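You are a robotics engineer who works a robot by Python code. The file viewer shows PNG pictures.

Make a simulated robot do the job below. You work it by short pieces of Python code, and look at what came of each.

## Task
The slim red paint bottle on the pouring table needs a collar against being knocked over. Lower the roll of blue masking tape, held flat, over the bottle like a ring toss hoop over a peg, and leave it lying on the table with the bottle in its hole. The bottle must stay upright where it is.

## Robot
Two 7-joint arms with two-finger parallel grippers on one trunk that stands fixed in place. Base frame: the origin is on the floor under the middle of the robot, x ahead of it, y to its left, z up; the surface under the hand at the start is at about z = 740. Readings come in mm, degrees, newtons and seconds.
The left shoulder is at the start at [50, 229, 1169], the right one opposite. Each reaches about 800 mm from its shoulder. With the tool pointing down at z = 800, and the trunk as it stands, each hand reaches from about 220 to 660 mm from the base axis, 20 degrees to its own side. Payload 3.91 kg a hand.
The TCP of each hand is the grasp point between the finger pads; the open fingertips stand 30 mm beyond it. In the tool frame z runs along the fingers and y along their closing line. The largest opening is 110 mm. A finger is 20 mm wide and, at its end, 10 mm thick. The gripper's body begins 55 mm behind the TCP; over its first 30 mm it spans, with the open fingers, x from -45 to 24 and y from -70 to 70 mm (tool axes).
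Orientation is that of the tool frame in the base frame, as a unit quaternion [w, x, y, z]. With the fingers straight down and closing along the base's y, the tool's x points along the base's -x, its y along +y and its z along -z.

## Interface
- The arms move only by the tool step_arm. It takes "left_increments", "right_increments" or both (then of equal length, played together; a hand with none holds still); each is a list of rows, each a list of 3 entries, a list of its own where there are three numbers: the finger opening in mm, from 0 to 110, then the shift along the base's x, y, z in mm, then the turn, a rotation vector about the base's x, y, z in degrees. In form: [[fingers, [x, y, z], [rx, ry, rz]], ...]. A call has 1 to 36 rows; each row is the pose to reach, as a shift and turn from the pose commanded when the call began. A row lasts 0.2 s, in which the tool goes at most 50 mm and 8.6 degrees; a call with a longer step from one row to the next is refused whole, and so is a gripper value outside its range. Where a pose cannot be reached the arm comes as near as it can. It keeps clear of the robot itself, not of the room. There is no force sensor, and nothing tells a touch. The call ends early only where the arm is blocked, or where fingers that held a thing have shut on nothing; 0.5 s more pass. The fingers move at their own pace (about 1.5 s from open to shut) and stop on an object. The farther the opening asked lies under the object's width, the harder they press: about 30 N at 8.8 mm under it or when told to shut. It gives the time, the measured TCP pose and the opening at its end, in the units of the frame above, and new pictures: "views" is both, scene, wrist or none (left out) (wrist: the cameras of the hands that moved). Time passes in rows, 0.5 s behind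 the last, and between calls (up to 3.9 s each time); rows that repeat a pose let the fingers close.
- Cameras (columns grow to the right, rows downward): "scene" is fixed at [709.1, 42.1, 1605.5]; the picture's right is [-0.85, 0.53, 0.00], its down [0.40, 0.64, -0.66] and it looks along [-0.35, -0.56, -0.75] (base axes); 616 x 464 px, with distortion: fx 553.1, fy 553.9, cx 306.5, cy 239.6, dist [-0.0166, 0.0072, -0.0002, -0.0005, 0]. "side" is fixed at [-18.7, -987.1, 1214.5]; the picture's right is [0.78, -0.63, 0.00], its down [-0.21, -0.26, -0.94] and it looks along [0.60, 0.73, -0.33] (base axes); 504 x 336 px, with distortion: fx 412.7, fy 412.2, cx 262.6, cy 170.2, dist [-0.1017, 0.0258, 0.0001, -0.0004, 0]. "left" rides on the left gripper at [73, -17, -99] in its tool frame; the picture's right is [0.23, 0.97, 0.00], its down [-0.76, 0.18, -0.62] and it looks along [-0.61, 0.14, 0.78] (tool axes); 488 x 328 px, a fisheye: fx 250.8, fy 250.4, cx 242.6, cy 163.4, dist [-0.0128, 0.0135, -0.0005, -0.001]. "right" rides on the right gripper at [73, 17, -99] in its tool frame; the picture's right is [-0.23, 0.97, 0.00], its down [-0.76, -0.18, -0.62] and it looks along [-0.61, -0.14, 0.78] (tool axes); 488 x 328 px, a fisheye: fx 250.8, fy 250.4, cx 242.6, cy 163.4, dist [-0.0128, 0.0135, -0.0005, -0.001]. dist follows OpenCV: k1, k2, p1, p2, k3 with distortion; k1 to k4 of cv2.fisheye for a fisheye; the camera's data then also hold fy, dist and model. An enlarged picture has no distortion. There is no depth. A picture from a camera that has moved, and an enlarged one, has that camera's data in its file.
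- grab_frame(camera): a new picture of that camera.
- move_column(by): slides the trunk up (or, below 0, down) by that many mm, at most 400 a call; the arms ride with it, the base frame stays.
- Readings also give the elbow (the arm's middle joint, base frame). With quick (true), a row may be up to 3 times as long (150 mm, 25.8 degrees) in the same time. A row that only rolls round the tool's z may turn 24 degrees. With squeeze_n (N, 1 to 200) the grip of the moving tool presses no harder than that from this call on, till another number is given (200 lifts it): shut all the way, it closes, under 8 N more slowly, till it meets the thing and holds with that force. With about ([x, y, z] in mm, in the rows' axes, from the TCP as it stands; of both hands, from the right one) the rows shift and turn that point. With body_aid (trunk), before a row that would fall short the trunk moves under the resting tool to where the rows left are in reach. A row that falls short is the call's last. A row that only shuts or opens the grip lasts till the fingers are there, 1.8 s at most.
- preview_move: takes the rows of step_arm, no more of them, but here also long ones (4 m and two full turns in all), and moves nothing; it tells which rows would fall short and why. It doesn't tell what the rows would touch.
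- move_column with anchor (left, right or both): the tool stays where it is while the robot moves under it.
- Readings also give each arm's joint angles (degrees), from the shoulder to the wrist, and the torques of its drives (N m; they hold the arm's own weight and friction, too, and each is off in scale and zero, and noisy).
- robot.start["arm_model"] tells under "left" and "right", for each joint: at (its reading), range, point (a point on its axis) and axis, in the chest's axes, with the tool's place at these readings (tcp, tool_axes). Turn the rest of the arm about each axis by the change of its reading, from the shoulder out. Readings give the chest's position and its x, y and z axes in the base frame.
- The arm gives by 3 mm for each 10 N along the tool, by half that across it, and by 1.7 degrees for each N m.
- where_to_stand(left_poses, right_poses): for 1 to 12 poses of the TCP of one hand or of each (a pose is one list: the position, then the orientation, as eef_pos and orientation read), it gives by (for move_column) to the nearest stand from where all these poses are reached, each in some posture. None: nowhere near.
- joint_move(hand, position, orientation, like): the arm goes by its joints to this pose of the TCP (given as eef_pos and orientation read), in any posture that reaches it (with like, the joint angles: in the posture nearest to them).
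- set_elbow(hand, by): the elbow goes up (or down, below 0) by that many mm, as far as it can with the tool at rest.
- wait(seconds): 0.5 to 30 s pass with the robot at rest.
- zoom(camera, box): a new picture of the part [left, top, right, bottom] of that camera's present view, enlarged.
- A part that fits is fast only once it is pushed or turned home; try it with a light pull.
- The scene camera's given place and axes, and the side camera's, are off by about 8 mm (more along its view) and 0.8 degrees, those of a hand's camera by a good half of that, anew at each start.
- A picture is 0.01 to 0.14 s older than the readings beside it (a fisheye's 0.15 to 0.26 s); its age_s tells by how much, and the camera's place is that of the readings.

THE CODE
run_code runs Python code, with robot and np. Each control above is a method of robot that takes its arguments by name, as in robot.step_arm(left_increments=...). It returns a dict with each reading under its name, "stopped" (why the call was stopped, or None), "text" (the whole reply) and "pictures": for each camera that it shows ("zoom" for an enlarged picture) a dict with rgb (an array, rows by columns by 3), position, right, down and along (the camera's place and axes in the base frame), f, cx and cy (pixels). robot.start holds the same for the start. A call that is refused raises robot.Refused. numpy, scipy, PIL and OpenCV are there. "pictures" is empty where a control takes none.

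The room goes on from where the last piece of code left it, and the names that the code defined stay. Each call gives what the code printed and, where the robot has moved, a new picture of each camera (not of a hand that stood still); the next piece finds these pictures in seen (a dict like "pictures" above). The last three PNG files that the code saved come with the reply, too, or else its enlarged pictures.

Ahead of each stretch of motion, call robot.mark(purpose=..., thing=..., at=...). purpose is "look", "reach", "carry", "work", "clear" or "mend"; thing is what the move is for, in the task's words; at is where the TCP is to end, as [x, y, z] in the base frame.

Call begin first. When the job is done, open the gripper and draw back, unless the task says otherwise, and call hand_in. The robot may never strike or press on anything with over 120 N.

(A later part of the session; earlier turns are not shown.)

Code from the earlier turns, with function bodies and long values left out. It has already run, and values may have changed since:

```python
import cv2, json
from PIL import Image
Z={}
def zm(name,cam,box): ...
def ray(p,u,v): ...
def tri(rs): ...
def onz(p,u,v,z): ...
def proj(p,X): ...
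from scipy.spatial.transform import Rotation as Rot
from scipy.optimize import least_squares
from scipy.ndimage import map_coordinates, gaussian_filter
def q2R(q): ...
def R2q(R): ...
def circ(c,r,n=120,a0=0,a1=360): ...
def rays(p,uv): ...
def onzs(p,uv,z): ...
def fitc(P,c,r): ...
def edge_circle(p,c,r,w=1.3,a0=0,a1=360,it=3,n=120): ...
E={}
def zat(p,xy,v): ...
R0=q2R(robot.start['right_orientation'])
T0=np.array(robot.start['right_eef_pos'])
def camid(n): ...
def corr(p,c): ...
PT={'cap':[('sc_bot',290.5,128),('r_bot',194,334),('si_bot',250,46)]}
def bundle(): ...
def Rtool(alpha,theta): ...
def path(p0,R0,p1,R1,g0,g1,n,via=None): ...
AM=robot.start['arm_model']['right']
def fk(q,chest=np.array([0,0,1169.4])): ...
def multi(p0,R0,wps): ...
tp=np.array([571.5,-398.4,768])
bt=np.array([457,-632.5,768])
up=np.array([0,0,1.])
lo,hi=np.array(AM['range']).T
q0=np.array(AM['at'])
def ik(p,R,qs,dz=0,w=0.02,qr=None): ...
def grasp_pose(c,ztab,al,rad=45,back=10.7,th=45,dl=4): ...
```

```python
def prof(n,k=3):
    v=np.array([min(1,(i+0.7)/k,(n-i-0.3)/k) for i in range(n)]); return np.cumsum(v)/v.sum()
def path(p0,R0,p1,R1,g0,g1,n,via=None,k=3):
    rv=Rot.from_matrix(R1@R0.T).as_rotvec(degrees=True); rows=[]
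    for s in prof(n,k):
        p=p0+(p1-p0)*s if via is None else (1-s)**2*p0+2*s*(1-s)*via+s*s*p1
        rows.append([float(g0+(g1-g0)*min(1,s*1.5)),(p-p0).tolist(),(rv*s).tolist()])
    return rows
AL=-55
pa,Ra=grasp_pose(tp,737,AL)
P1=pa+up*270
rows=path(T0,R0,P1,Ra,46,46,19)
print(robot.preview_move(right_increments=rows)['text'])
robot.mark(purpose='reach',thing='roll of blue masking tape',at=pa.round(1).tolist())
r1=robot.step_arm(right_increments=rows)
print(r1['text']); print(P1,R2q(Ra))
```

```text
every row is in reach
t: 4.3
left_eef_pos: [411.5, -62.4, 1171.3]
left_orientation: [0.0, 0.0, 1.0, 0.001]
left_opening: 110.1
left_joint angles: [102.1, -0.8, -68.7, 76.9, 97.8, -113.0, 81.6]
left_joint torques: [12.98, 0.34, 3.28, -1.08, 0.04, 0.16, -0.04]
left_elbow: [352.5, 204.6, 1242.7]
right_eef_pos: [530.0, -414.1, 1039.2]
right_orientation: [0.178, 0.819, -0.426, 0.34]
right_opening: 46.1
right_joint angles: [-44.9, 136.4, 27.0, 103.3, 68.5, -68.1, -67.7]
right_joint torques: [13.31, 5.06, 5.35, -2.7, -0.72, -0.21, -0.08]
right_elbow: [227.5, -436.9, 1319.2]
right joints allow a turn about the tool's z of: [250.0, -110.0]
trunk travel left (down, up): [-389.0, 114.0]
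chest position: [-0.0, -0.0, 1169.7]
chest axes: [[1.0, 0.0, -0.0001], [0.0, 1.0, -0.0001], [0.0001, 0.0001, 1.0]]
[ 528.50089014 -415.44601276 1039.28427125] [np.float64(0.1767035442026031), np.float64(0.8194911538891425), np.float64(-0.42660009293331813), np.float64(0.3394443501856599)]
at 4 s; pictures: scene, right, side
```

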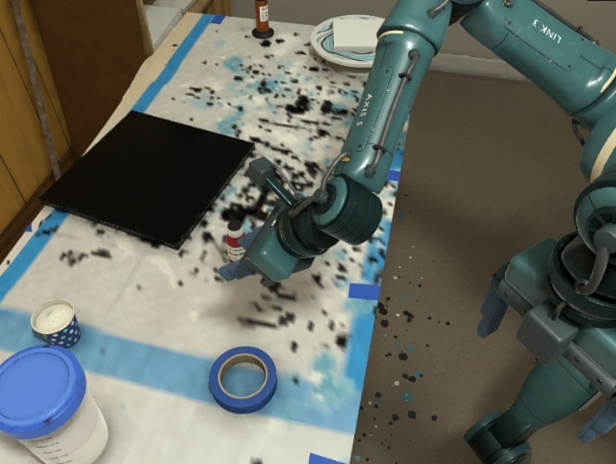

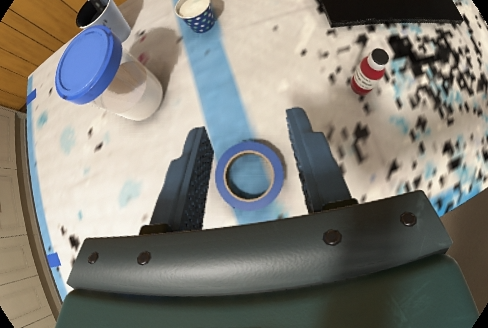

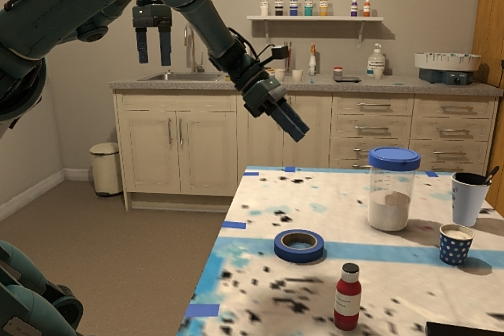

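```python
zm('r1_tape','right',[205,130,295,220])
zm('r1_bot','right',[340,40,402,102])
zm('si1_grip','side',[210,35,330,150])
```

```text
r1_tape (488, 488, 3) {'position': array([ 505.9, -409.8, 1162.3]), 'right': array([-0.8902, -0.4269, -0.1592]), 'down': array([-0.4158,  0.904 , -0.0991]), 'along': array([ 0.1862, -0.0221, -0.9823]), 'f': 1318.6, 'cx': 202.9, 'cy': 179.6, 'age_s': 0.251}
r1_bot (488, 488, 3) {'position': array([ 505.9, -409.8, 1162.3]), 'right': array([-0.8902, -0.4269, -0.1592]), 'down': array([-0.4158,  0.904 , -0.0991]), 'along': array([ 0.1862, -0.0221, -0.9823]), 'f': 1203.5, 'cx': -504.5, 'cy': 787.5, 'age_s': 0.251}
si1_grip (332, 504, 3) {'position': array([ -18.7, -987.1, 1214.5]), 'right': array([ 0.7752, -0.6317,  0.    ]), 'down': array([-0.2079, -0.2552, -0.9443]), 'along': array([ 0.5965,  0.732 , -0.3292]), 'f': 1169.4, 'cx': 230.5, 'cy': 388.9, 'age_s': 0.069}
at 4 s; pictures: r1_tape.png, r1_bot.png, si1_grip.png
```

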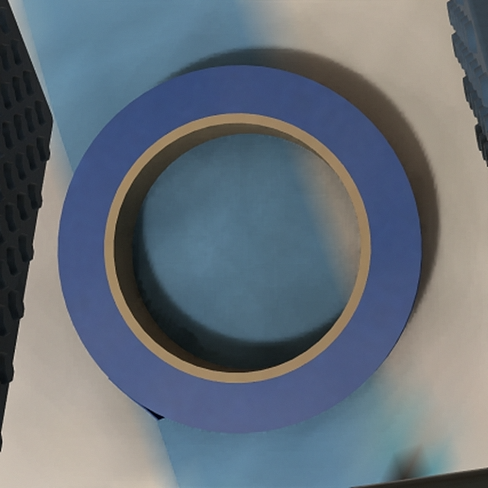

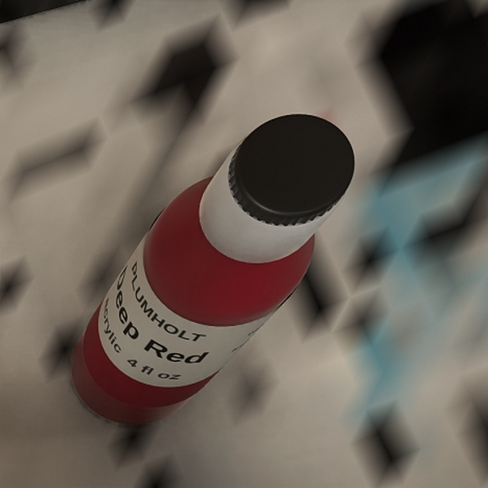

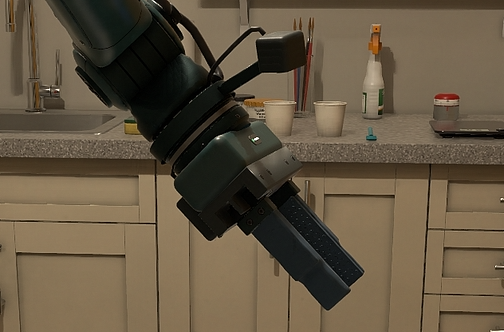

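```python
def add_tape(n,cc,z=762):
    c=onz(Z[n],*cc,z)
    uv,c,r,s,k=edge_circle(Z[n],c,41.5,w=1.8); E[n,'core']=uv; print(n,'core',c.round(1),round(r,2),round(s,2),k)
    uv,c2,r2,s,k=edge_circle(Z[n],c,r-3.1); E[n,'hole']=uv; print(n,'hole',c2.round(1),round(r2,2),round(s,2),k)
    uv,c2,r2,s,k=edge_circle(Z[n],c,r*1.363); E[n,'outer']=uv; print(n,'outer',c2.round(1),round(r2,2),round(s,2),k)
add_tape('r1_tape',(238,248))
PT['cap'].append(('r1_bot',295,165))
X=bundle()
r2=robot.move_column(by=-200); print(r2['text'])
```

```text
r1_tape core [ 563.9 -404.4  762. ] 41.25 0.05 120
r1_tape hole [ 563.9 -404.5  762. ] 38.17 0.05 120
r1_tape outer [ 563.8 -404.5  762. ] 56.26 0.1 114
[[-4.24 -3.13  8.48  0.45 -0.37  0.5 ]
 [-1.88 -1.88 -6.26  0.18  0.48 -0.31]
 [-1.54 -4.46  1.85 -0.22 -0.82 -0.03]]
tape [ 571.8 -404.   763.1   41.2   38.1   56.2] [0.8 0.3 2.3]
cap [ 456.9 -637.7  852.9] [0.7 1.4 1.8]
{'prior': 4.1, ('sc_tape', 'core'): 0.4, ('sc_tape', 'hole'): 0.3, ('sc_tape', 'outer'): 0.6, ('r_tape', 'core'): 0.4, ('r_tape', 'hole'): 0.3, ('r_tape', 'outer'): 0.4, ('si_tape', 'core'): 0.8, ('si_tape', 'hole'): 0.6, ('si_tape', 'outer'): 1.0, ('r1_tape', 'core'): 0.4, ('r1_tape', 'hole'): 0.3, ('r1_tape', 'outer'): 0.5, ('cap', 'sc_bot'): 0.2, ('cap', 'r_bot'): 1.4, ('cap', 'si_bot'): 0.5, ('cap', 'r1_bot'): 1.5, (0, 'r_fL'): 0.8, (1, 'r_fL'): 1.1, (2, 'r_fR'): 0.9, (3, 'r_fR'): 0.1, (4, 'si_fing'): 0.5, (5, 'si_fing'): 1.5}
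t: 7.4
left_eef_pos: [411.6, -62.6, 970.6]
left_orientation: [0.0, 0.0, 1.0, 0.001]
left_opening: 110.1
left_joint angles: [102.2, -0.8, -68.7, 76.8, 97.9, -113.0, 81.5]
left_joint torques: [12.43, 0.73, 3.22, -0.77, -0.04, 0.23, -0.01]
left_elbow: [352.3, 205.2, 1039.9]
right_eef_pos: [529.7, -414.7, 840.3]
right_orientation: [0.177, 0.82, -0.428, 0.337]
right_opening: 46.1
right_joint angles: [-44.8, 136.0, 27.3, 103.5, 68.5, -68.4, -67.9]
right_joint torques: [13.21, 5.91, 5.35, -2.87, -0.74, -0.2, -0.03]
right_elbow: [225.6, -440.5, 1120.4]
trunk travel left (down, up): [-189.0, 314.0]
chest position: [0.3, -0.3, 968.9]
chest axes: [[1.0, 0.0, -0.0001], [0.0, 1.0, 0.0], [0.0001, 0.0, 1.0]]
at 7 s; pictures: scene, right, left, side
```

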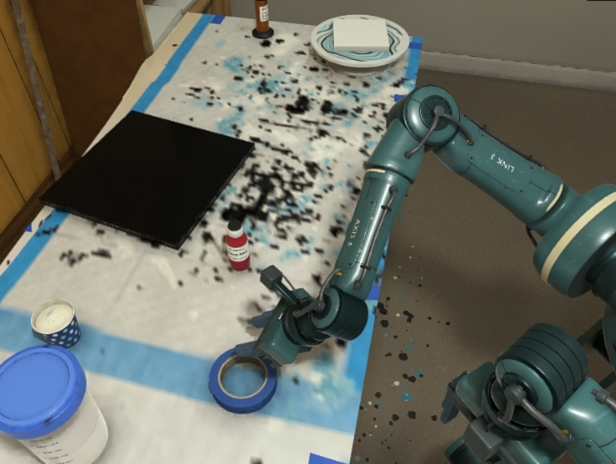

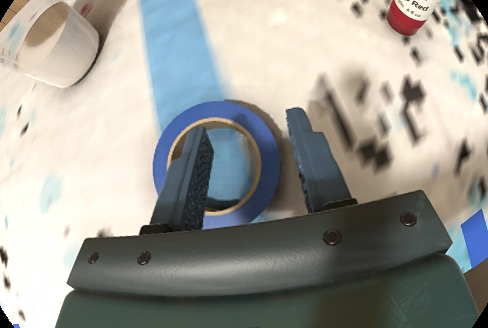

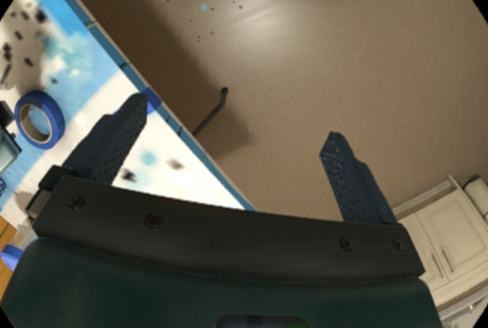

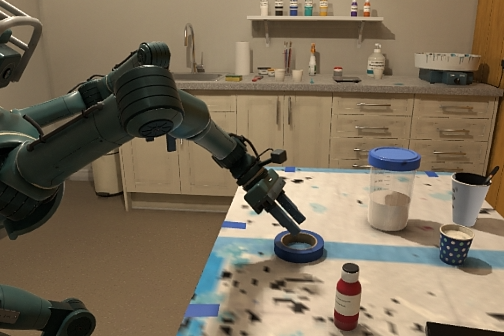

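```python
zm('r2_tape','right',[145,85,315,235])
zm('si2_tape','side',[240,190,345,270])
c=proj(corr(Z['r2_tape'],X[12:18]),X[18:21]);print(c)
add_tape('r2_tape',c)
X=bundle()
R2=q2R(r2['right_orientation']);T2=np.array(r2['right_eef_pos'])
q=corr(Z['r2_tape'],X[12:18])
print([proj(q,T2+R2@np.array([x,y,30])).round() for y in (-23,23) for x in (10,-10)])
for n,T,R in (('r_tape',T0,R0),('r1_tape',np.array(r1['right_eef_pos']),q2R(r1['right_orientation'])),('r2_tape',T2,R2)):
    p=Z[n]; print(n,(R.T@(p['position']-T)).round(1),(R.T@p['along']).round(4),(R.T@p['right']).round(4))
```

```text
r2_tape (488, 488, 3) {'position': array([ 507.2, -410.5,  962.9]), 'right': array([-0.8912, -0.4242, -0.1607]), 'down': array([-0.4134,  0.9053, -0.0975]), 'along': array([ 0.1868, -0.0205, -0.9822]), 'f': 664.4, 'cx': 283.1, 'cy': 254.3, 'age_s': 0.242}
si2_tape (332, 504, 3) {'position': array([ -18.7, -987.1, 1214.5]), 'right': array([ 0.7752, -0.6317,  0.    ]), 'down': array([-0.2079, -0.2552, -0.9443]), 'along': array([ 0.5965,  0.732 , -0.3292]), 'f': 1688.6, 'cx': 128.1, 'cy': -81.3, 'age_s': 0.061}
[206.85921547 261.74141141]
r2_tape core [ 566.9 -401.3  762. ] 40.08 0.16 69
r2_tape hole [ 566.9 -401.8  762. ] 37.05 0.19 50
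r2_tape outer [ 566.5 -402.5  762. ] 55.28 0.2 54
[[ -4.58  -1.76   1.08   0.4   -0.31   0.77]
 [ -5.43  -1.83 -15.07   0.03   0.76  -0.09]
 [ -0.12  -4.69   1.67  -0.12  -1.08   0.21]]
tape [ 573.8 -404.3  757.4   41.6   38.4   56.8] [0.5 0.3 1.4]
cap [ 456.2 -640.2  848.9] [0.7 0.9 1.3]
{'prior': 5.2, ('sc_tape', 'core'): 0.8, ('sc_tape', 'hole'): 0.7, ('sc_tape', 'outer'): 0.7, ('r_tape', 'core'): 0.6, ('r_tape', 'hole'): 0.7, ('r_tape', 'outer'): 0.7, ('si_tape', 'core'): 0.9, ('si_tape', 'hole'): 0.8, ('si_tape', 'outer'): 0.8, ('r1_tape', 'core'): 0.9, ('r1_tape', 'hole'): 1.2, ('r1_tape', 'outer'): 1.0, ('r2_tape', 'core'): 3.0, ('r2_tape', 'hole'): 2.7, ('r2_tape', 'outer'): 1.1, ('cap', 'sc_bot'): 0.7, ('cap', 'r_bot'): 1.8, ('cap', 'si_bot'): 0.3, ('cap', 'r1_bot'): 1.7, (0, 'r_fL'): 0.5, (1, 'r_fL'): 0.4, (2, 'r_fR'): 1.6, (3, 'r_fR'): 1.1, (4, 'si_fing'): 0.7, (5, 'si_fing'): 1.5}
[array([189., 167.]), array([217., 239.]), array([401., 122.]), array([413., 201.])]
r_tape [ 72.   17.2 -99.7] [-0.6064 -0.1428  0.7821] [-0.2291  0.9734  0.    ]
r1_tape [ 75.   17.5 -99.1] [-0.6081 -0.1417  0.7812] [-2.276e-01  9.738e-01 -4.000e-04]
r2_tape [ 74.7  16.3 -98.5] [-0.6034 -0.1434  0.7845] [-0.2286  0.9735  0.0022]
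at 7 s; pictures: r2_tape.png, si2_tape.png
```

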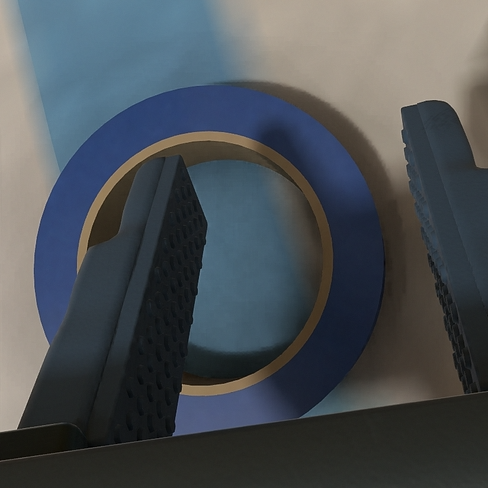

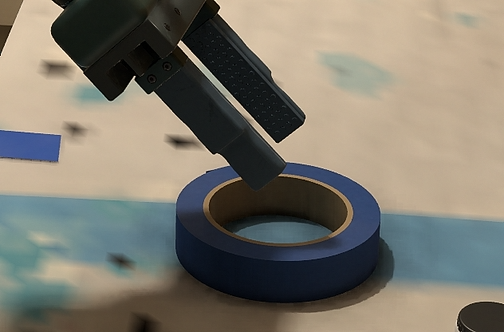

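```python
def edge_from_pts(p,pts,z,masks=(),w=1.0,n=180):
    P=onzs(p,np.array(pts,float),z)
    A=np.c_[2*P[:,:2],np.ones(len(P))]; s=np.linalg.lstsq(A,(P[:,:2]**2).sum(1),rcond=None)[0]
    c=np.r_[s[:2],z]; r=np.sqrt(s[2]+s[:2]@s[:2])
    im=gaussian_filter(np.sqrt(p['rgb'].astype(float)),(0.8,0.8,0))
    M=np.zeros(im.shape[:2],np.uint8)
    for m in masks: cv2.fillPoly(M,[np.array(m,np.int32)],1)
    for k in range(3):
        ds=np.linspace(-w,w,41)
        U=np.stack([proj(p,circ(c,r+d,n)) for d in ds],1)
        V=np.stack([map_coordinates(im[...,ch],[U[...,1],U[...,0]],order=3,mode='nearest') for ch in range(3)],-1)
        j=np.linalg.norm(np.gradient(V,axis=1),axis=-1).argmax(1); uv=U[np.arange(n),j]
        ok=(j>0)&(j<40)&(map_coordinates(M,[uv[:,1],uv[:,0]],order=0,cval=1)==0)
        uv=uv[ok]; x,res=fitc(onzs(p,uv,z),c,r); c[:2]=x[:2]; r=x[2]
    g=np.abs(res)<0.3; print(c.round(2),round(r,2),round(res[g].std(),2),g.sum(),len(g))
    return uv[g]
mk=[[(135,150),(188,148),(214,220),(180,440),(0,440),(80,245)],[(0,440),(488,380),(488,488),(0,488)]]
p=Z['r2_tape']
E['r2_tape','core']=edge_from_pts(p,[(208,131),(333,258),(200,395),(78,255)],762,mk)
E['r2_tape','hole']=edge_from_pts(p,[(208,141),(323,258),(200,385),(88,250)],762,mk)
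E['r2_tape','outer']=edge_from_pts(p,[(210,85),(384,258),(34,268),(300,416)],762,mk)
Mp=np.array([73,17,-99.]); Mal=np.array([-0.606,-0.1425,0.7826]); Mr=np.array([-0.2285,0.9735,0]); Mal/=np.linalg.norm(Mal); Mr-=Mal*(Mr@Mal); Mr/=np.linalg.norm(Mr)
MR=np.stack([Mr,np.cross(Mal,Mr),Mal],1)
ST={'r':(robot.start,'r_tape'),'r1':(r1,'r1_tape'),'r2':(r2,'r2_tape')}
def stop_pose(k):
    r,n=ST[k];p=Z[n]
    Rc=np.stack([p['right'],p['down'],p['along']],1)@MR.T
    R=Rot.from_matrix([Rc,q2R(r['right_orientation'])]).mean().as_matrix()
    return (np.array(r['right_eef_pos'])+p['position']-R@Mp)/2,R
FG=[('r_fL','r',(10,-55,30),342,108),('r_fL','r',(-10,-55,30),420,256),('r_fR','r',(10,55,30),96,158),('r_fR','r',(-10,55,30),92,316),
    ('si_fing','r',(-10,55,30),160,218),('si_fing','r',(10,-55,30),330,269),
    ('r2_tape','r2',(10,-23,30),181,155),('r2_tape','r2',(-10,-23,30),207.5,222),('r2_tape','r2',(10,23,30),401,108),
    ('si2_tape','r2',(10,-23,30),305,121),('si2_tape','r2',(-10,-23,30),279,143)]
def camview(n,C,TP):
    k=n.split('_')[0]
    if camid(n)<2: return corr(Z[n],C[camid(n)])
    T,R=TP[k]; q=dict(Z[n]); q['position']=T+R@Mp; q['right'],q['down'],q['along']=(R@MR).T
    return corr(q,C[2])
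def bundle():
    global C_,TP_
    names=list(PT); sk=list(ST); sp={k:stop_pose(k) for k in sk}; m=24+3*len(names)
    def f(x,split=False):
        global C_,TP_
        C=x[:18].reshape(3,6); t=x[18:21]; rad=dict(core=x[21],hole=x[22],outer=x[23]); P=x[24:m].reshape(-1,3); D=x[m:].reshape(-1,6)
        TP={k:(sp[k][0]+d[:3],Rot.from_rotvec(np.radians(d[3:])).as_matrix()@sp[k][1]) for k,d in zip(sk,D)}
        C_,TP_=C,TP
        out={'prior':(C/np.array([[5,5,9,.5,.5,.5],[5,5,9,.5,.5,.5],[3,3,5,.35,.35,.35]])).ravel(),'pose':(D/np.array([.7,.7,.7,.12,.12,.12])).ravel()}
        for (n,k),uv in E.items():
            Q=onzs(camview(n,C,TP),uv,t[2]); out[n,k]=(np.hypot(*(Q-t)[:,:2].T)-rad[k])/0.2/np.sqrt(len(uv)/2)
        for nm,X in zip(names,P):
            for n,u,v in PT[nm]:
                q=camview(n,C,TP); out[nm,n]=(proj(q,X)-[u,v])*((X-q['position'])@q['along'])/q['f']/0.7
        for i,(n,k,L,u,v) in enumerate(FG):
            X=TP[k][0]+TP[k][1]@np.array(L)
            q=camview(n,C,TP); out[i,n]=(proj(q,X)-[u,v])*((X-q['position'])@q['along'])/q['f']/0.6
        return out if split else np.concatenate(list(out.values()))
    x0=np.r_[np.zeros(18),573,-392,755,41,38,56,np.ravel([tri([ray(Z[n],u,v) for n,u,v in PT[k]])[0] for k in names]),np.zeros(6*len(sk))]
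    s=least_squares(f,x0); x=s.x; sd=np.sqrt(np.diag(np.linalg.inv(s.jac.T@s.jac)))
    print(x[:18].reshape(3,6).round(2)); print(x[m:].reshape(-1,6).round(2)); print('tape',x[18:24].round(1),sd[18:21].round(1))
    for i,k in enumerate(names): print(k,x[24+3*i:27+3*i].round(1),sd[24+3*i:27+3*i].round(1))
    print({k:round(float(np.linalg.norm(v)),1) for k,v in f(x,True).items()})
    return x
X=bundle(); print(TP_['r2'][0])
q=camview('si_tape',C_,TP_); print('table',zat(q,onz(q,232,195.5,X[20]),254))
```

```text
[ 568.48 -402.01  762.  ] 41.6 0.05 132 132
[ 568.5  -402.01  762.  ] 38.52 0.05 110 111
[ 568.33 -402.09  762.  ] 56.73 0.08 109 124
[[-4.7  -2.49 11.74  0.44 -0.3   0.41]
 [-1.97 -2.94 -1.37  0.15  0.44 -0.09]
 [-1.35 -3.41  2.13 -0.18 -0.63 -0.06]]
[[ 0.01 -0.32 -0.41 -0.02  0.08  0.06]
 [ 0.24  0.64  0.21  0.11 -0.07 -0.04]
 [-0.27 -0.24  0.17  0.02  0.04  0.02]]
tape [ 570.8 -402.6  763.9   41.    37.9   55.9] [0.6 0.6 0.9]
cap [ 456.6 -635.4  853.4] [0.8 0.9 0.9]
{'prior': 3.3, 'pose': 2.0, ('sc_tape', 'core'): 0.6, ('sc_tape', 'hole'): 0.4, ('sc_tape', 'outer'): 0.9, ('r_tape', 'core'): 0.4, ('r_tape', 'hole'): 0.3, ('r_tape', 'outer'): 0.5, ('si_tape', 'core'): 0.8, ('si_tape', 'hole'): 0.7, ('si_tape', 'outer'): 0.9, ('r1_tape', 'core'): 0.5, ('r1_tape', 'hole'): 0.4, ('r1_tape', 'outer'): 0.7, ('r2_tape', 'core'): 0.6, ('r2_tape', 'hole'): 0.5, ('r2_tape', 'outer'): 0.5, ('cap', 'sc_bot'): 0.4, ('cap', 'r_bot'): 0.3, ('cap', 'si_bot'): 0.5, ('cap', 'r1_bot'): 0.7, (0, 'r_fL'): 0.7, (1, 'r_fL'): 0.5, (2, 'r_fR'): 0.9, (3, 'r_fR'): 0.7, (4, 'si_fing'): 0.8, (5, 'si_fing'): 1.1, (6, 'r2_tape'): 1.6, (7, 'r2_tape'): 1.5, (8, 'r2_tape'): 1.8, (9, 'si2_tape'): 0.9, (10, 'si2_tape'): 1.8}
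[ 530.24239732 -415.42524768  840.92196726]
table (np.float64(739.4), array([229.84175598, 253.9321591 ]))
at 7 s; pictures: none, as the robot has not moved
```

```python
TAPE=X[18:21].copy(); CAP=X[24:27].copy(); ZT=739.5; CC=C_.copy()
pa,Ra=grasp_pose(TAPE,ZT,AL,rad=44.8)
cur=np.array([529.7,-415.0,840.4])
rows=path(cur,Ra,pa,Ra,46,46,6,k=2.5)
robot.mark(purpose='reach',thing='roll of blue masking tape',at=pa.round(1).tolist())
rows.append([0.0,rows[-1][1],rows[-1][2]])
r3=robot.step_arm(right_increments=rows); print(r3['text'],pa)
zm('r3_tape','right',[60,50,310,260])
zm('si3_tape','side',[245,205,345,275])
```

```text
t: 9.5
left_eef_pos: [411.6, -62.4, 970.2]
left_orientation: [0.0, 0.0, 1.0, 0.001]
left_opening: 110.1
left_joint angles: [102.2, -0.8, -68.8, 76.8, 97.9, -113.0, 81.5]
left_joint torques: [12.83, 0.58, 3.13, -0.86, 0.03, 0.19, -0.07]
left_elbow: [350.9, 206.4, 1041.2]
right_eef_pos: [527.5, -419.5, 771.6]
right_orientation: [0.177, 0.819, -0.426, 0.34]
right_opening: 20.7
right_joint angles: [-54.0, 137.1, 25.5, 102.4, 61.1, -64.0, -59.2]
right_joint torques: [13.62, 4.96, 5.28, -2.65, -0.44, -0.28, -0.06]
right_elbow: [249.5, -434.5, 1090.0]
right joints allow a turn about the tool's z of: [240.0, -120.0]
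trunk travel left (down, up): [-189.0, 314.0]
chest position: [0.2, -0.3, 968.9]
chest axes: [[1.0, 0.0, 0.0001], [0.0, 1.0, 0.0], [-0.0001, 0.0, 1.0]] [ 527.92748741 -419.49602545  771.78427125]
r3_tape (488, 488, 3) {'position': array([ 504.5, -414.2,  893.9]), 'right': array([-0.8912, -0.4251, -0.1588]), 'down': array([-0.4143,  0.905 , -0.0974]), 'along': array([ 0.185 , -0.0211, -0.9825]), 'f': 380.3, 'cx': 374.6, 'cy': 263.8, 'age_s': 0.258}
si3_tape (332, 504, 3) {'position': array([ -18.7, -987.1, 1214.5]), 'right': array([ 0.7752, -0.6317,  0.    ]), 'down': array([-0.2079, -0.2552, -0.9443]), 'along': array([ 0.5965,  0.732 , -0.3292]), 'f': 1922.9, 'cx': 99.2, 'cy': -162.5, 'age_s': 0.076}
at 10 s; pictures: scene, right, side, r3_tape.png, si3_tape.png
```

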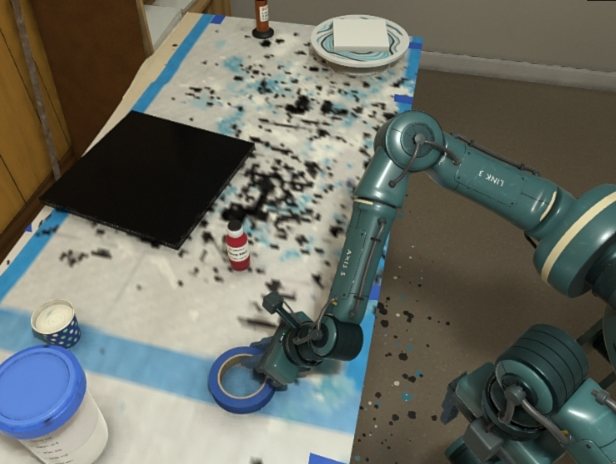

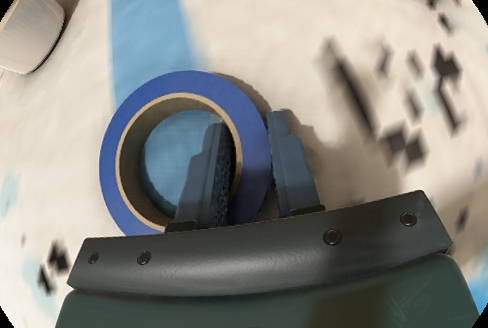

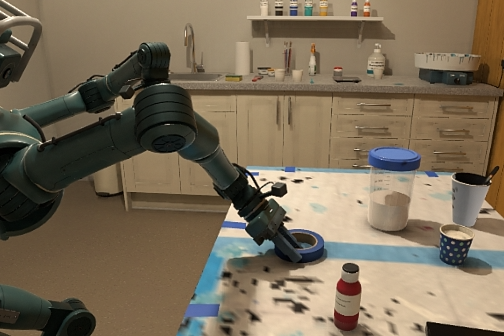

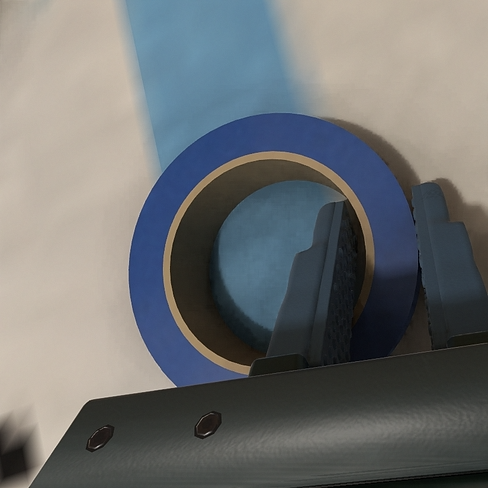

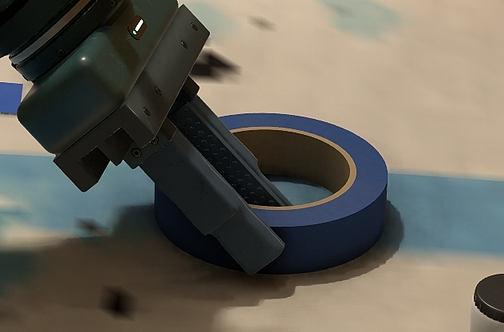

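```python
hh=np.array([np.cos(np.radians(AL)),np.sin(np.radians(AL)),0]); yy=Ra[:,1]
pb,_=grasp_pose(CAP,ZT,AL,rad=44.8+10.5,back=10.7+2)
Pm=pa+(pb-pa)*0.3+up*115
rows=path(pa,Ra,Pm,Ra,0,0,8,via=pa+up*75)
robot.mark(purpose='carry',thing='roll of blue masking tape',at=pb.round(1).tolist())
r4=robot.step_arm(right_increments=rows); print(r4['text'],Pm)
zm('r4_tape','right',[60,50,310,260])
u,v=proj(dict(seen['side']),Pm-yy*45)
zm('si4_tape','side',[int(u-60),int(v-35),int(u+60),int(v+45)])
```

```text
t: 11.3
left_eef_pos: [411.6, -62.5, 970.1]
left_orientation: [0.0, 0.0, 1.0, 0.001]
left_opening: 110.1
left_joint angles: [102.1, -0.7, -68.8, 77.0, 97.8, -112.9, 81.6]
left_joint torques: [13.18, 0.15, 3.46, -1.27, 0.01, 0.14, -0.04]
left_elbow: [352.7, 205.7, 1042.6]
right_eef_pos: [492.9, -486.3, 884.5]
right_orientation: [0.175, 0.82, -0.426, 0.339]
right_opening: 0.0
right_joint angles: [-28.9, 123.2, 18.9, 106.7, 66.9, -69.4, -81.3]
right_joint torques: [10.92, 9.12, 6.15, -3.04, -0.79, -0.21, -0.02]
right_elbow: [151.0, -484.5, 1115.8]
right joints allow a turn about the tool's z of: [260.0, -90.0]
trunk travel left (down, up): [-190.0, 313.0]
chest position: [-0.6, -0.2, 970.3]
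chest axes: [[1.0, 0.0001, 0.0001], [-0.0001, 1.0, 0.0001], [-0.0001, -0.0001, 1.0]]
stopped in row 8 (right hand): the held thing left the tool; the commanded pose is now the measured one [ 490.74836422 -490.65258417  886.78427125]
r4_tape (488, 488, 3) {'position': array([ 467.5, -481.6, 1005.4]), 'right': array([-0.8899, -0.4264, -0.1621]), 'down': array([-0.4158,  0.9044, -0.0961]), 'along': array([ 0.1876, -0.0182, -0.9821]), 'f': 380.3, 'cx': 374.6, 'cy': 263.8, 'age_s': 0.261}
si4_tape (332, 504, 3) {'position': array([ -18.7, -987.1, 1214.5]), 'right': array([ 0.7752, -0.6317,  0.    ]), 'down': array([-0.2079, -0.2552, -0.9443]), 'along': array([ 0.5965,  0.732 , -0.3292]), 'f': 1692.2, 'cx': 59.5, 'cy': 17.3, 'age_s': 0.045}
at 11 s; pictures: scene, right, side, r4_tape.png, si4_tape.png
```

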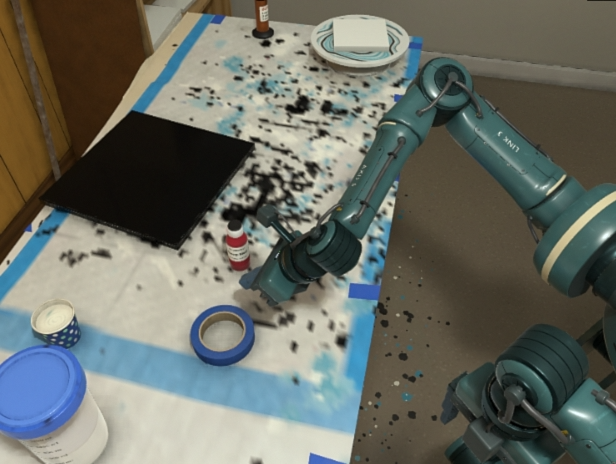

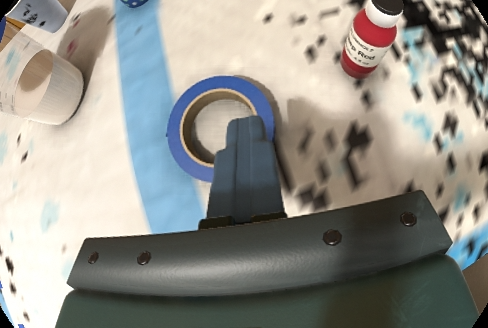

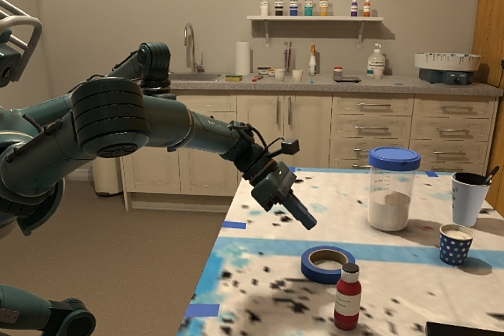

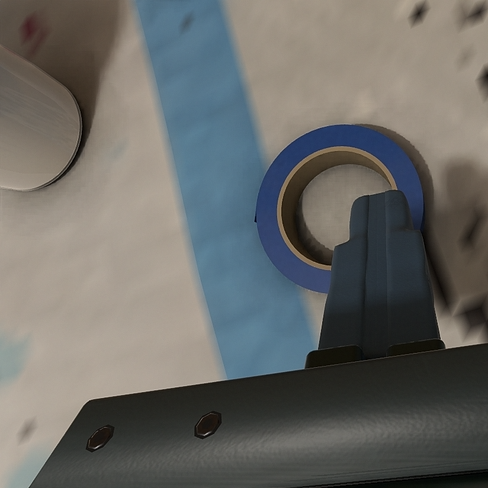

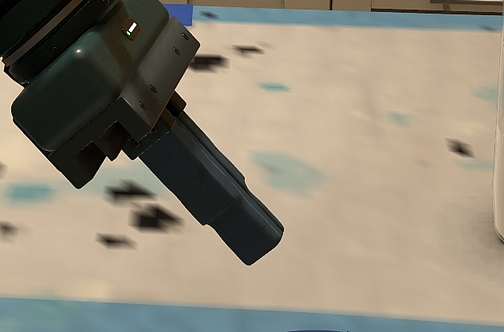

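```python
zm('r4_rail','right',[40,200,140,320])
zm('r4_railR','right',[400,170,488,290])
zm('sc4_tape','scene',[175,290,275,380])
```

```text
r4_rail (488, 488, 3) {'position': array([ 467.5, -481.6, 1005.4]), 'right': array([-0.8899, -0.4264, -0.1621]), 'down': array([-0.4158,  0.9044, -0.0961]), 'along': array([ 0.1876, -0.0182, -0.9821]), 'f': 570.6, 'cx': 737.6, 'cy': -86.5, 'age_s': 0.261}
r4_railR (488, 488, 3) {'position': array([ 467.5, -481.6, 1005.4]), 'right': array([-0.8899, -0.4264, -0.1621]), 'down': array([-0.4158,  0.9044, -0.0961]), 'along': array([ 0.1876, -0.0182, -0.9821]), 'f': 480.1, 'cx': -350.0, 'cy': 19.9, 'age_s': 0.261}
sc4_tape (462, 616, 3) {'position': array([ 709.1,   42.1, 1605.5]), 'right': array([-0.8498,  0.5271,  0.    ]), 'down': array([ 0.3968,  0.6397, -0.6583]), 'along': array([-0.347 , -0.5595, -0.7527]), 'f': 2835.8, 'cx': 726.4, 'cy': -258.1, 'age_s': 0.07}
at 11 s; pictures: r4_rail.png, r4_railR.png, sc4_tape.png
```

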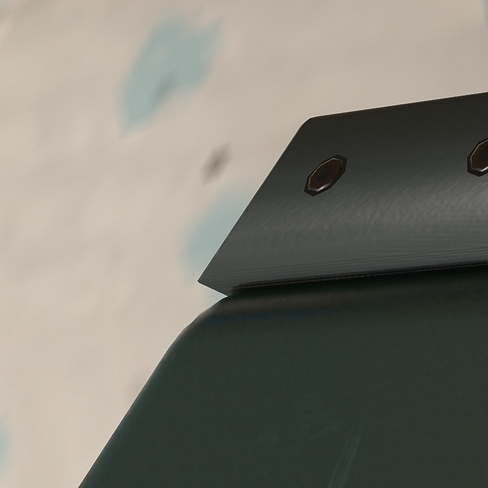

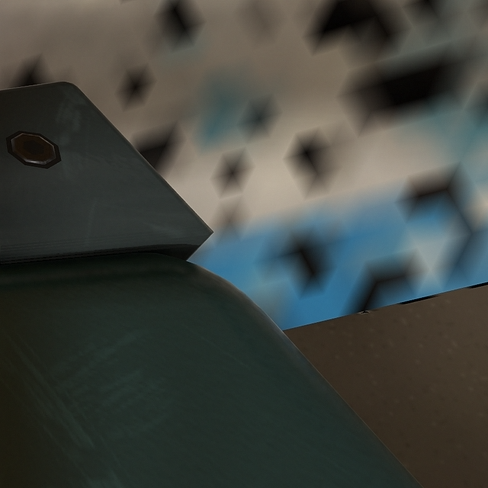

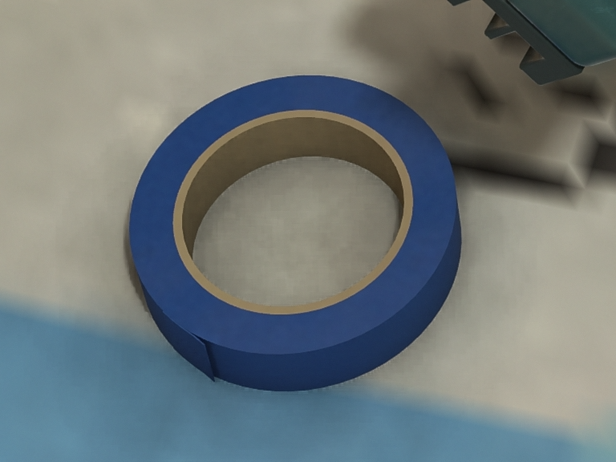

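```python
zm('r4_tape','right',[155,62,290,197])
zm('r4_bot','right',[325,0,420,90])
zm('si4_tape','side',[280,235,400,336])
```

```text
r4_tape (488, 488, 3) {'position': array([ 467.5, -481.6, 1005.4]), 'right': array([-0.8899, -0.4264, -0.1621]), 'down': array([-0.4158,  0.9044, -0.0961]), 'along': array([ 0.1876, -0.0182, -0.9821]), 'f': 825.3, 'cx': 320.3, 'cy': 371.2, 'age_s': 0.261}
r4_bot (488, 488, 3) {'position': array([ 467.5, -481.6, 1005.4]), 'right': array([-0.8899, -0.4264, -0.1621]), 'down': array([-0.4158,  0.9044, -0.0961]), 'along': array([ 0.1876, -0.0182, -0.9821]), 'f': 691.4, 'cx': -243.8, 'cy': 689.9, 'age_s': 0.261}
si4_tape (332, 504, 3) {'position': array([ -18.7, -987.1, 1214.5]), 'right': array([ 0.7752, -0.6317,  0.    ]), 'down': array([-0.2079, -0.2552, -0.9443]), 'along': array([ 0.5965,  0.732 , -0.3292]), 'f': 1296.4, 'cx': 2.5, 'cy': -204.3, 'age_s': 0.045}
at 11 s; pictures: r4_tape.png, r4_bot.png, si4_tape.png
```

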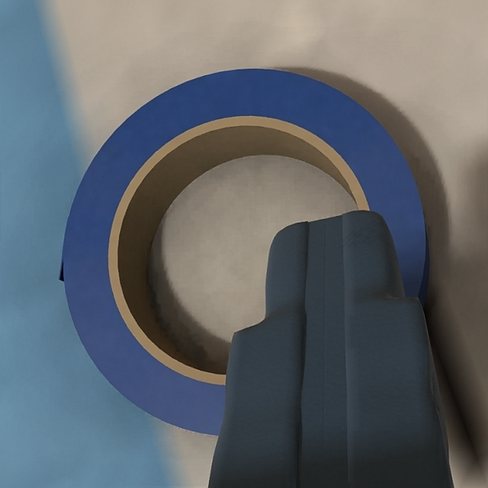

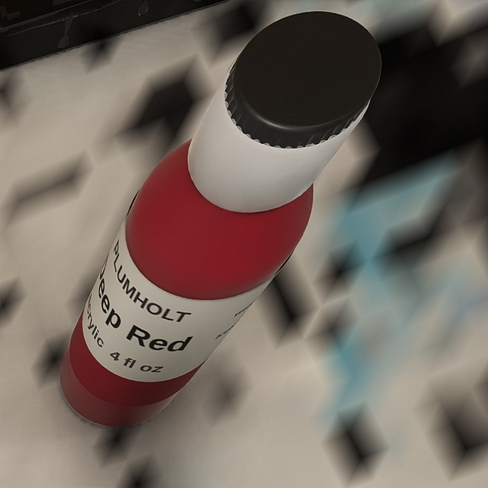

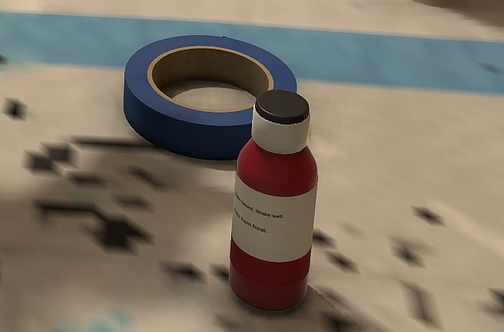

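```python
TP=dict(TP_)
ST['r3']=(r3,'r3_tape'); ST['r4']=(r4,'r4_tape')
for k in ('r3','r4'): TP[k]=stop_pose(k); print(k,TP[k][0])
V=lambda n:camview(n,CC,TP)
mk=[[(270,225),(375,203),(430,295),(460,488),(205,488),(225,325),(260,315)]]
edge_from_pts(V('r4_tape'),[(250,116),(109,260),(215,384),(364,200)],763.9,mk)
edge_from_pts(V('sc4_tape'),[(305,110),(174,222),(280,314),(413,200)],763.9)
edge_from_pts(V('sc_tape'),[(315,109),(194,218),(300,316),(421,208)],763.9)
edge_from_pts(V('r3_tape'),[(275,151),(163,268),(240,373),(375,255)],763.9,[[(318,198),(352,195),(368,250),(360,370),(245,380)],[(0,400),(488,330),(488,488),(0,488)]])
print('cap',onz(V('r4_bot'),306,70,853.4))
I={'r4':(np.zeros(3),np.eye(3)),'r3':(np.zeros(3),np.eye(3))}
def onx(n,u,v,x):
    o,d=ray(camview(n,CC,I),u,v); return (o+d*(x-o[0])/d[0]).round(1)
for x in (22,24):
    print(x,[onx('r4_rail',*q,x) for q in [(308,117),(197,281),(150,365),(80,486)]],[onx('r4_railR',*q,x) for q in [(72,82),(213,232),(285,330),(420,486)]])
print('finger',[onx('r4_tape',*q,10) for q in [(325,218),(275,235),(266,315),(233,333),(212,480),(380,215),(418,298)]])
# bottle profile overlay
prof_b=[(0,19.5),(3,20.7),(72,20.7),(78,20),(84,17.5),(90,14.2),(108,14.2),(109,13),(113.5,13)]
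for n in ('si_bot','r4_bot'):
    im=cv2.resize(Z[n]['rgb'],None,fx=2,fy=2,interpolation=cv2.INTER_CUBIC)
    for z,r in prof_b:
        for u in proj(V(n),circ([CAP[0],CAP[1],ZT+z],r,60)): cv2.circle(im,tuple(int(round(2*a+.5)) for a in u),1,(0,255,0),-1)
    Image.fromarray(im).save('o_'+n+'.png')
```

```text
r3 [ 528.1565377  -419.56380099  771.92563091]
r4 [ 492.42023273 -486.42574256  884.128239  ]
[ 559.24 -509.7   763.9 ] 42.11 0.03 123 123
[ 561.74 -499.    763.9 ] 41.1 0.06 180 180
[ 570.73 -402.59  763.9 ] 41.09 0.05 180 180
[ 570.28 -402.58  763.9 ] 40.91 0.03 136 136
cap [ 451.47618905 -653.24661252  853.4       ]
22 [array([ 22. , -55.3, -53.8]), array([ 22. , -55.6, -73. ]), array([ 22. , -54.5, -80.2]), array([ 22. , -53.5, -88.4])] [array([ 22. ,  55.2, -54.3]), array([ 22. ,  55.3, -72.9]), array([ 22. ,  54. , -80.6]), array([ 22. ,  53.7, -89.4])]
24 [array([ 24. , -52.6, -55.4]), array([ 24. , -52.9, -73.8]), array([ 24. , -51.9, -80.7]), array([ 24. , -50.9, -88.6])] [array([ 24. ,  53.7, -55.8]), array([ 24. ,  53.8, -73.8]), array([ 24. ,  52.6, -81.2]), array([ 24. ,  52.3, -89.6])]
finger [array([10. ,  0. , 29.1]), array([10. , -8.6, 26.9]), array([10. , -8.7,  3.5]), array([ 10. , -13.4,   0.5]), array([ 10. , -13.2, -28.5]), array([10. ,  9.3, 26.2]), array([10. , 13.4,  0.3])]
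at 11 s; pictures: o_si_bot.png, o_r4_bot.png
```

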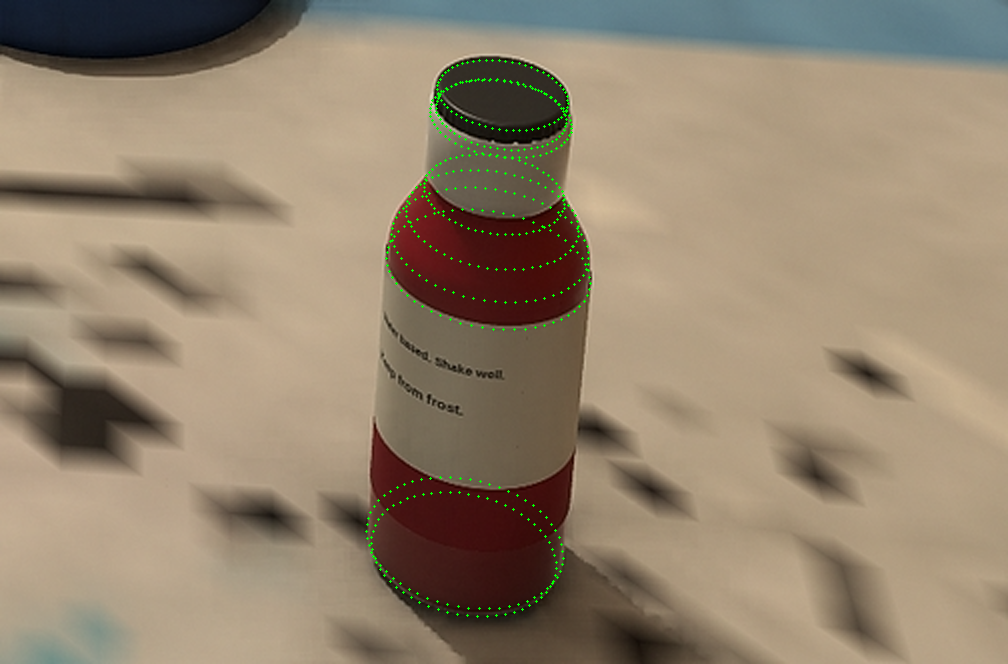

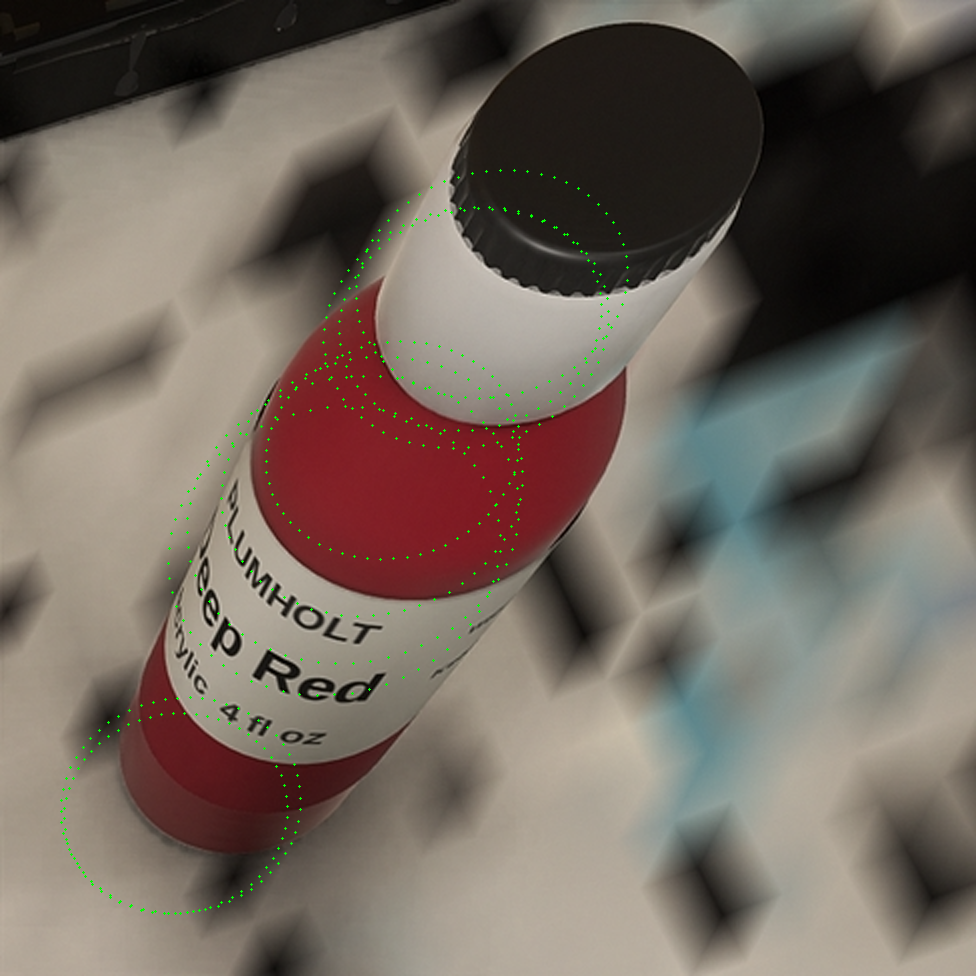

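```python
TAPE2=np.array([561.7,-499.0,763.9])
cur=np.array(r4['right_eef_pos']); Rc=q2R(r4['right_orientation'])
def lean(R,phi):
    # top of the hand moves toward tool +y
    return R@Rot.from_rotvec([np.radians(phi),0,0]).as_matrix()
for al,al2 in [(-55,-55),(-70,-80),(-70,-100)]:
    Rv=Rtool(al,0); pg=np.r_[TAPE2[:2],ZT+32.5]+Rv[:,1]*46.2
    Rw=Rtool(al2,0); pp=np.r_[CAP[:2],ZT+32.5]+Rw[:,1]*56
    print(lean(Rw,13)[:,2]@Rw[:,1])
    W=[(pg+up*50,Rv,7),(pg,Rv,2),(pg+up*150,Rv,4),(pp+up*150,Rw,6),(pp+up*45,Rw,4),(pp+Rw[:,1]*7,lean(Rw,13),3),(pp+up*150+Rw[:,1]*40,lean(Rw,13),4)]
    print(al,al2,pg.round(1),pp.round(1),robot.preview_move(right_increments=multi(cur,Rc,W))['text'])
    q=np.array(r4['right_joint angles'])
    for p,R,n in W:
        q,e=ik(p,R,q,-200); print('  ',q.round(),round(e,1))
```

```text
-0.22495105434386506
-55 -55 [ 523.9 -525.5  772. ] [ 410.7 -667.5  772. ] every row is in reach
   [ -61.  128.   40.   55.  119.  -80. -133.] 0.0
   [ -61.  133.   22.   55.  135.  -69. -138.] 0.0
   [ -49.  138.   22.   46.  136.  -88. -140.] 0.0
   [ -38.  122.   14.   41.  127.  -92. -159.] 0.0
   [ -44.  116.   14.   50.  126.  -78. -155.] 0.0
   [ -46.  107.   17.   52.  131.  -71. -161.] 0.0
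   [ -27.  112.   14.   42.  127.  -92. -163.] 0.0
-0.22495105434386498
-70 -80 [ 518.3 -514.8  772. ] [ 401.4 -645.1  772. ] every row is in reach
   [ -60.  126.   42.   59.  116.  -80. -115.] 0.0
   [ -61.  129.   30.   60.  126.  -70. -117.] 0.0
   [ -48.  134.   31.   52.  127.  -89. -120.] 0.0
   [ -30.  116.   20.   53.  115.  -94. -125.] 0.0
   [ -37.  110.   19.   61.  114.  -81. -122.] 0.0
   [ -29.   92.   23.   70.  100.  -74. -120.] 0.0
   [ -12.   92.   36.   69.   90. -102. -120.] 0.0
-0.22495105434386498
-70 -100 [ 518.3 -514.8  772. ] [ 401.4 -625.6  772. ] every row is in reach
   [ -60.  126.   42.   59.  116.  -80. -115.] 0.0
   [ -61.  129.   30.   60.  126.  -70. -117.] 0.0
   [ -48.  134.   31.   52.  127.  -89. -120.] 0.0
   [ -25.  116.   16.   60.  116.  -93. -100.] 0.0
   [-32. 110.  14.  67. 113. -80. -97.] 0.0
   [ -7. 106. -15.  80. 112. -58. -95.] 0.0
   [ 12. 119. -21.  82. 121. -74. -98.] 0.0
at 11 s; pictures: scene, side
```

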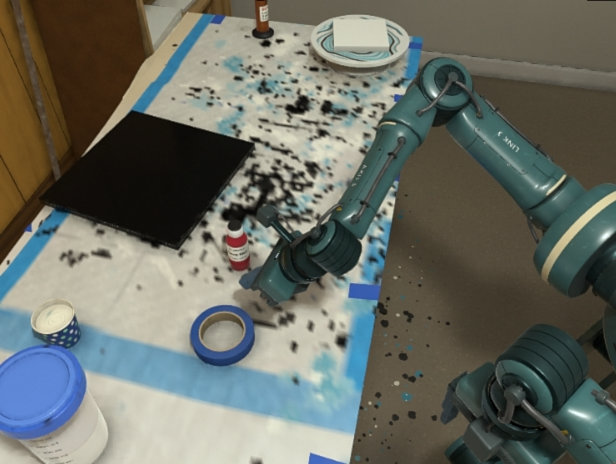

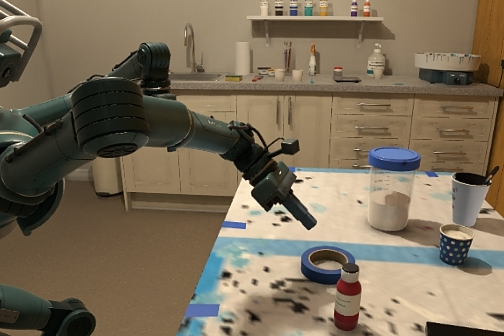

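```python
AL=-80; Rv=Rtool(AL,0); yy=Rv[:,1]; hh=Rv[:,0]
pg=np.r_[TAPE2[:2],ZT+32.5]+yy*46.3
rv=Rot.from_matrix(Rv@Rc.T).as_rotvec(degrees=True)
n=12; sz=prof(n,3); sr=np.r_[prof(8,2),np.ones(n-8)]
rows=[[44.0,[float((pg-cur)[0]*b),float((pg-cur)[1]*b),float((pg-cur)[2]*a)],(rv*b).tolist()] for a,b in zip(sz,sr)]
pv=robot.preview_move(right_increments=rows)['text']; print(pv)
assert 'every row' in pv
robot.mark(purpose='mend',thing='roll of blue masking tape',at=pg.round(1).tolist())
r5=robot.step_arm(right_increments=rows); print(r5['text'],pg,R2q(Rv))
zm('r5_tape','right',[60,40,340,260])
zm('si5_tape','side',[275,215,380,290])
zm('sc5_tape','scene',[170,270,290,380])
```

```text
every row is in reach
t: 14.0
left_eef_pos: [411.7, -62.4, 970.1]
left_orientation: [0.0, 0.0, 1.0, 0.001]
left_opening: 110.1
left_joint angles: [102.1, -0.7, -68.8, 77.0, 97.8, -112.9, 81.6]
left_joint torques: [12.71, 0.25, 3.38, -0.94, 0.02, 0.17, -0.01]
left_elbow: [352.7, 205.7, 1042.6]
right_eef_pos: [514.7, -507.0, 769.5]
right_orientation: [0.002, 0.766, -0.642, 0.0]
right_opening: 43.5
right_joint angles: [-60.7, 127.9, 31.8, 62.8, 122.9, -70.3, -104.4]
right_joint torques: [15.12, 5.26, 5.39, -3.25, -0.09, -0.12, -0.1]
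right_elbow: [233.0, -468.0, 1054.3]
right joints allow a turn about the tool's z of: [290.0, -70.0]
trunk travel left (down, up): [-190.0, 313.0]
chest position: [-0.5, -0.1, 970.4]
chest axes: [[1.0, 0.0, 0.0], [0.0, 1.0, 0.0], [0.0, 0.0, 1.0]] [ 516.10340104 -507.03991063  772.        ] [np.float64(0.0), np.float64(0.766044443118978), np.float64(-0.6427876096865393), np.float64(0.0)]
r5_tape (488, 488, 3) {'position': array([ 512.2, -581.3,  870.7]), 'right': array([-0.9984,  0.0561,  0.0027]), 'down': array([0.0457, 0.783 , 0.6203]), 'along': array([ 0.0327,  0.6194, -0.7843]), 'f': 335.4, 'cx': 336.6, 'cy': 272.6, 'age_s': 0.256}
si5_tape (332, 504, 3) {'position': array([ -18.7, -987.1, 1214.5]), 'right': array([ 0.7752, -0.6317,  0.    ]), 'down': array([-0.2079, -0.2552, -0.9443]), 'along': array([ 0.5965,  0.732 , -0.3292]), 'f': 1775.5, 'cx': -31.8, 'cy': -193.3, 'age_s': 0.107}
sc5_tape (462, 616, 3) {'position': array([ 709.1,   42.1, 1605.5]), 'right': array([-0.8498,  0.5271,  0.    ]), 'down': array([ 0.3968,  0.6397, -0.6583]), 'along': array([-0.347 , -0.5595, -0.7527]), 'f': 2321.2, 'cx': 629.4, 'cy': -127.5, 'age_s': 0.065}
at 14 s; pictures: scene, right, side, r5_tape.png, si5_tape.png, sc5_tape.png
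```

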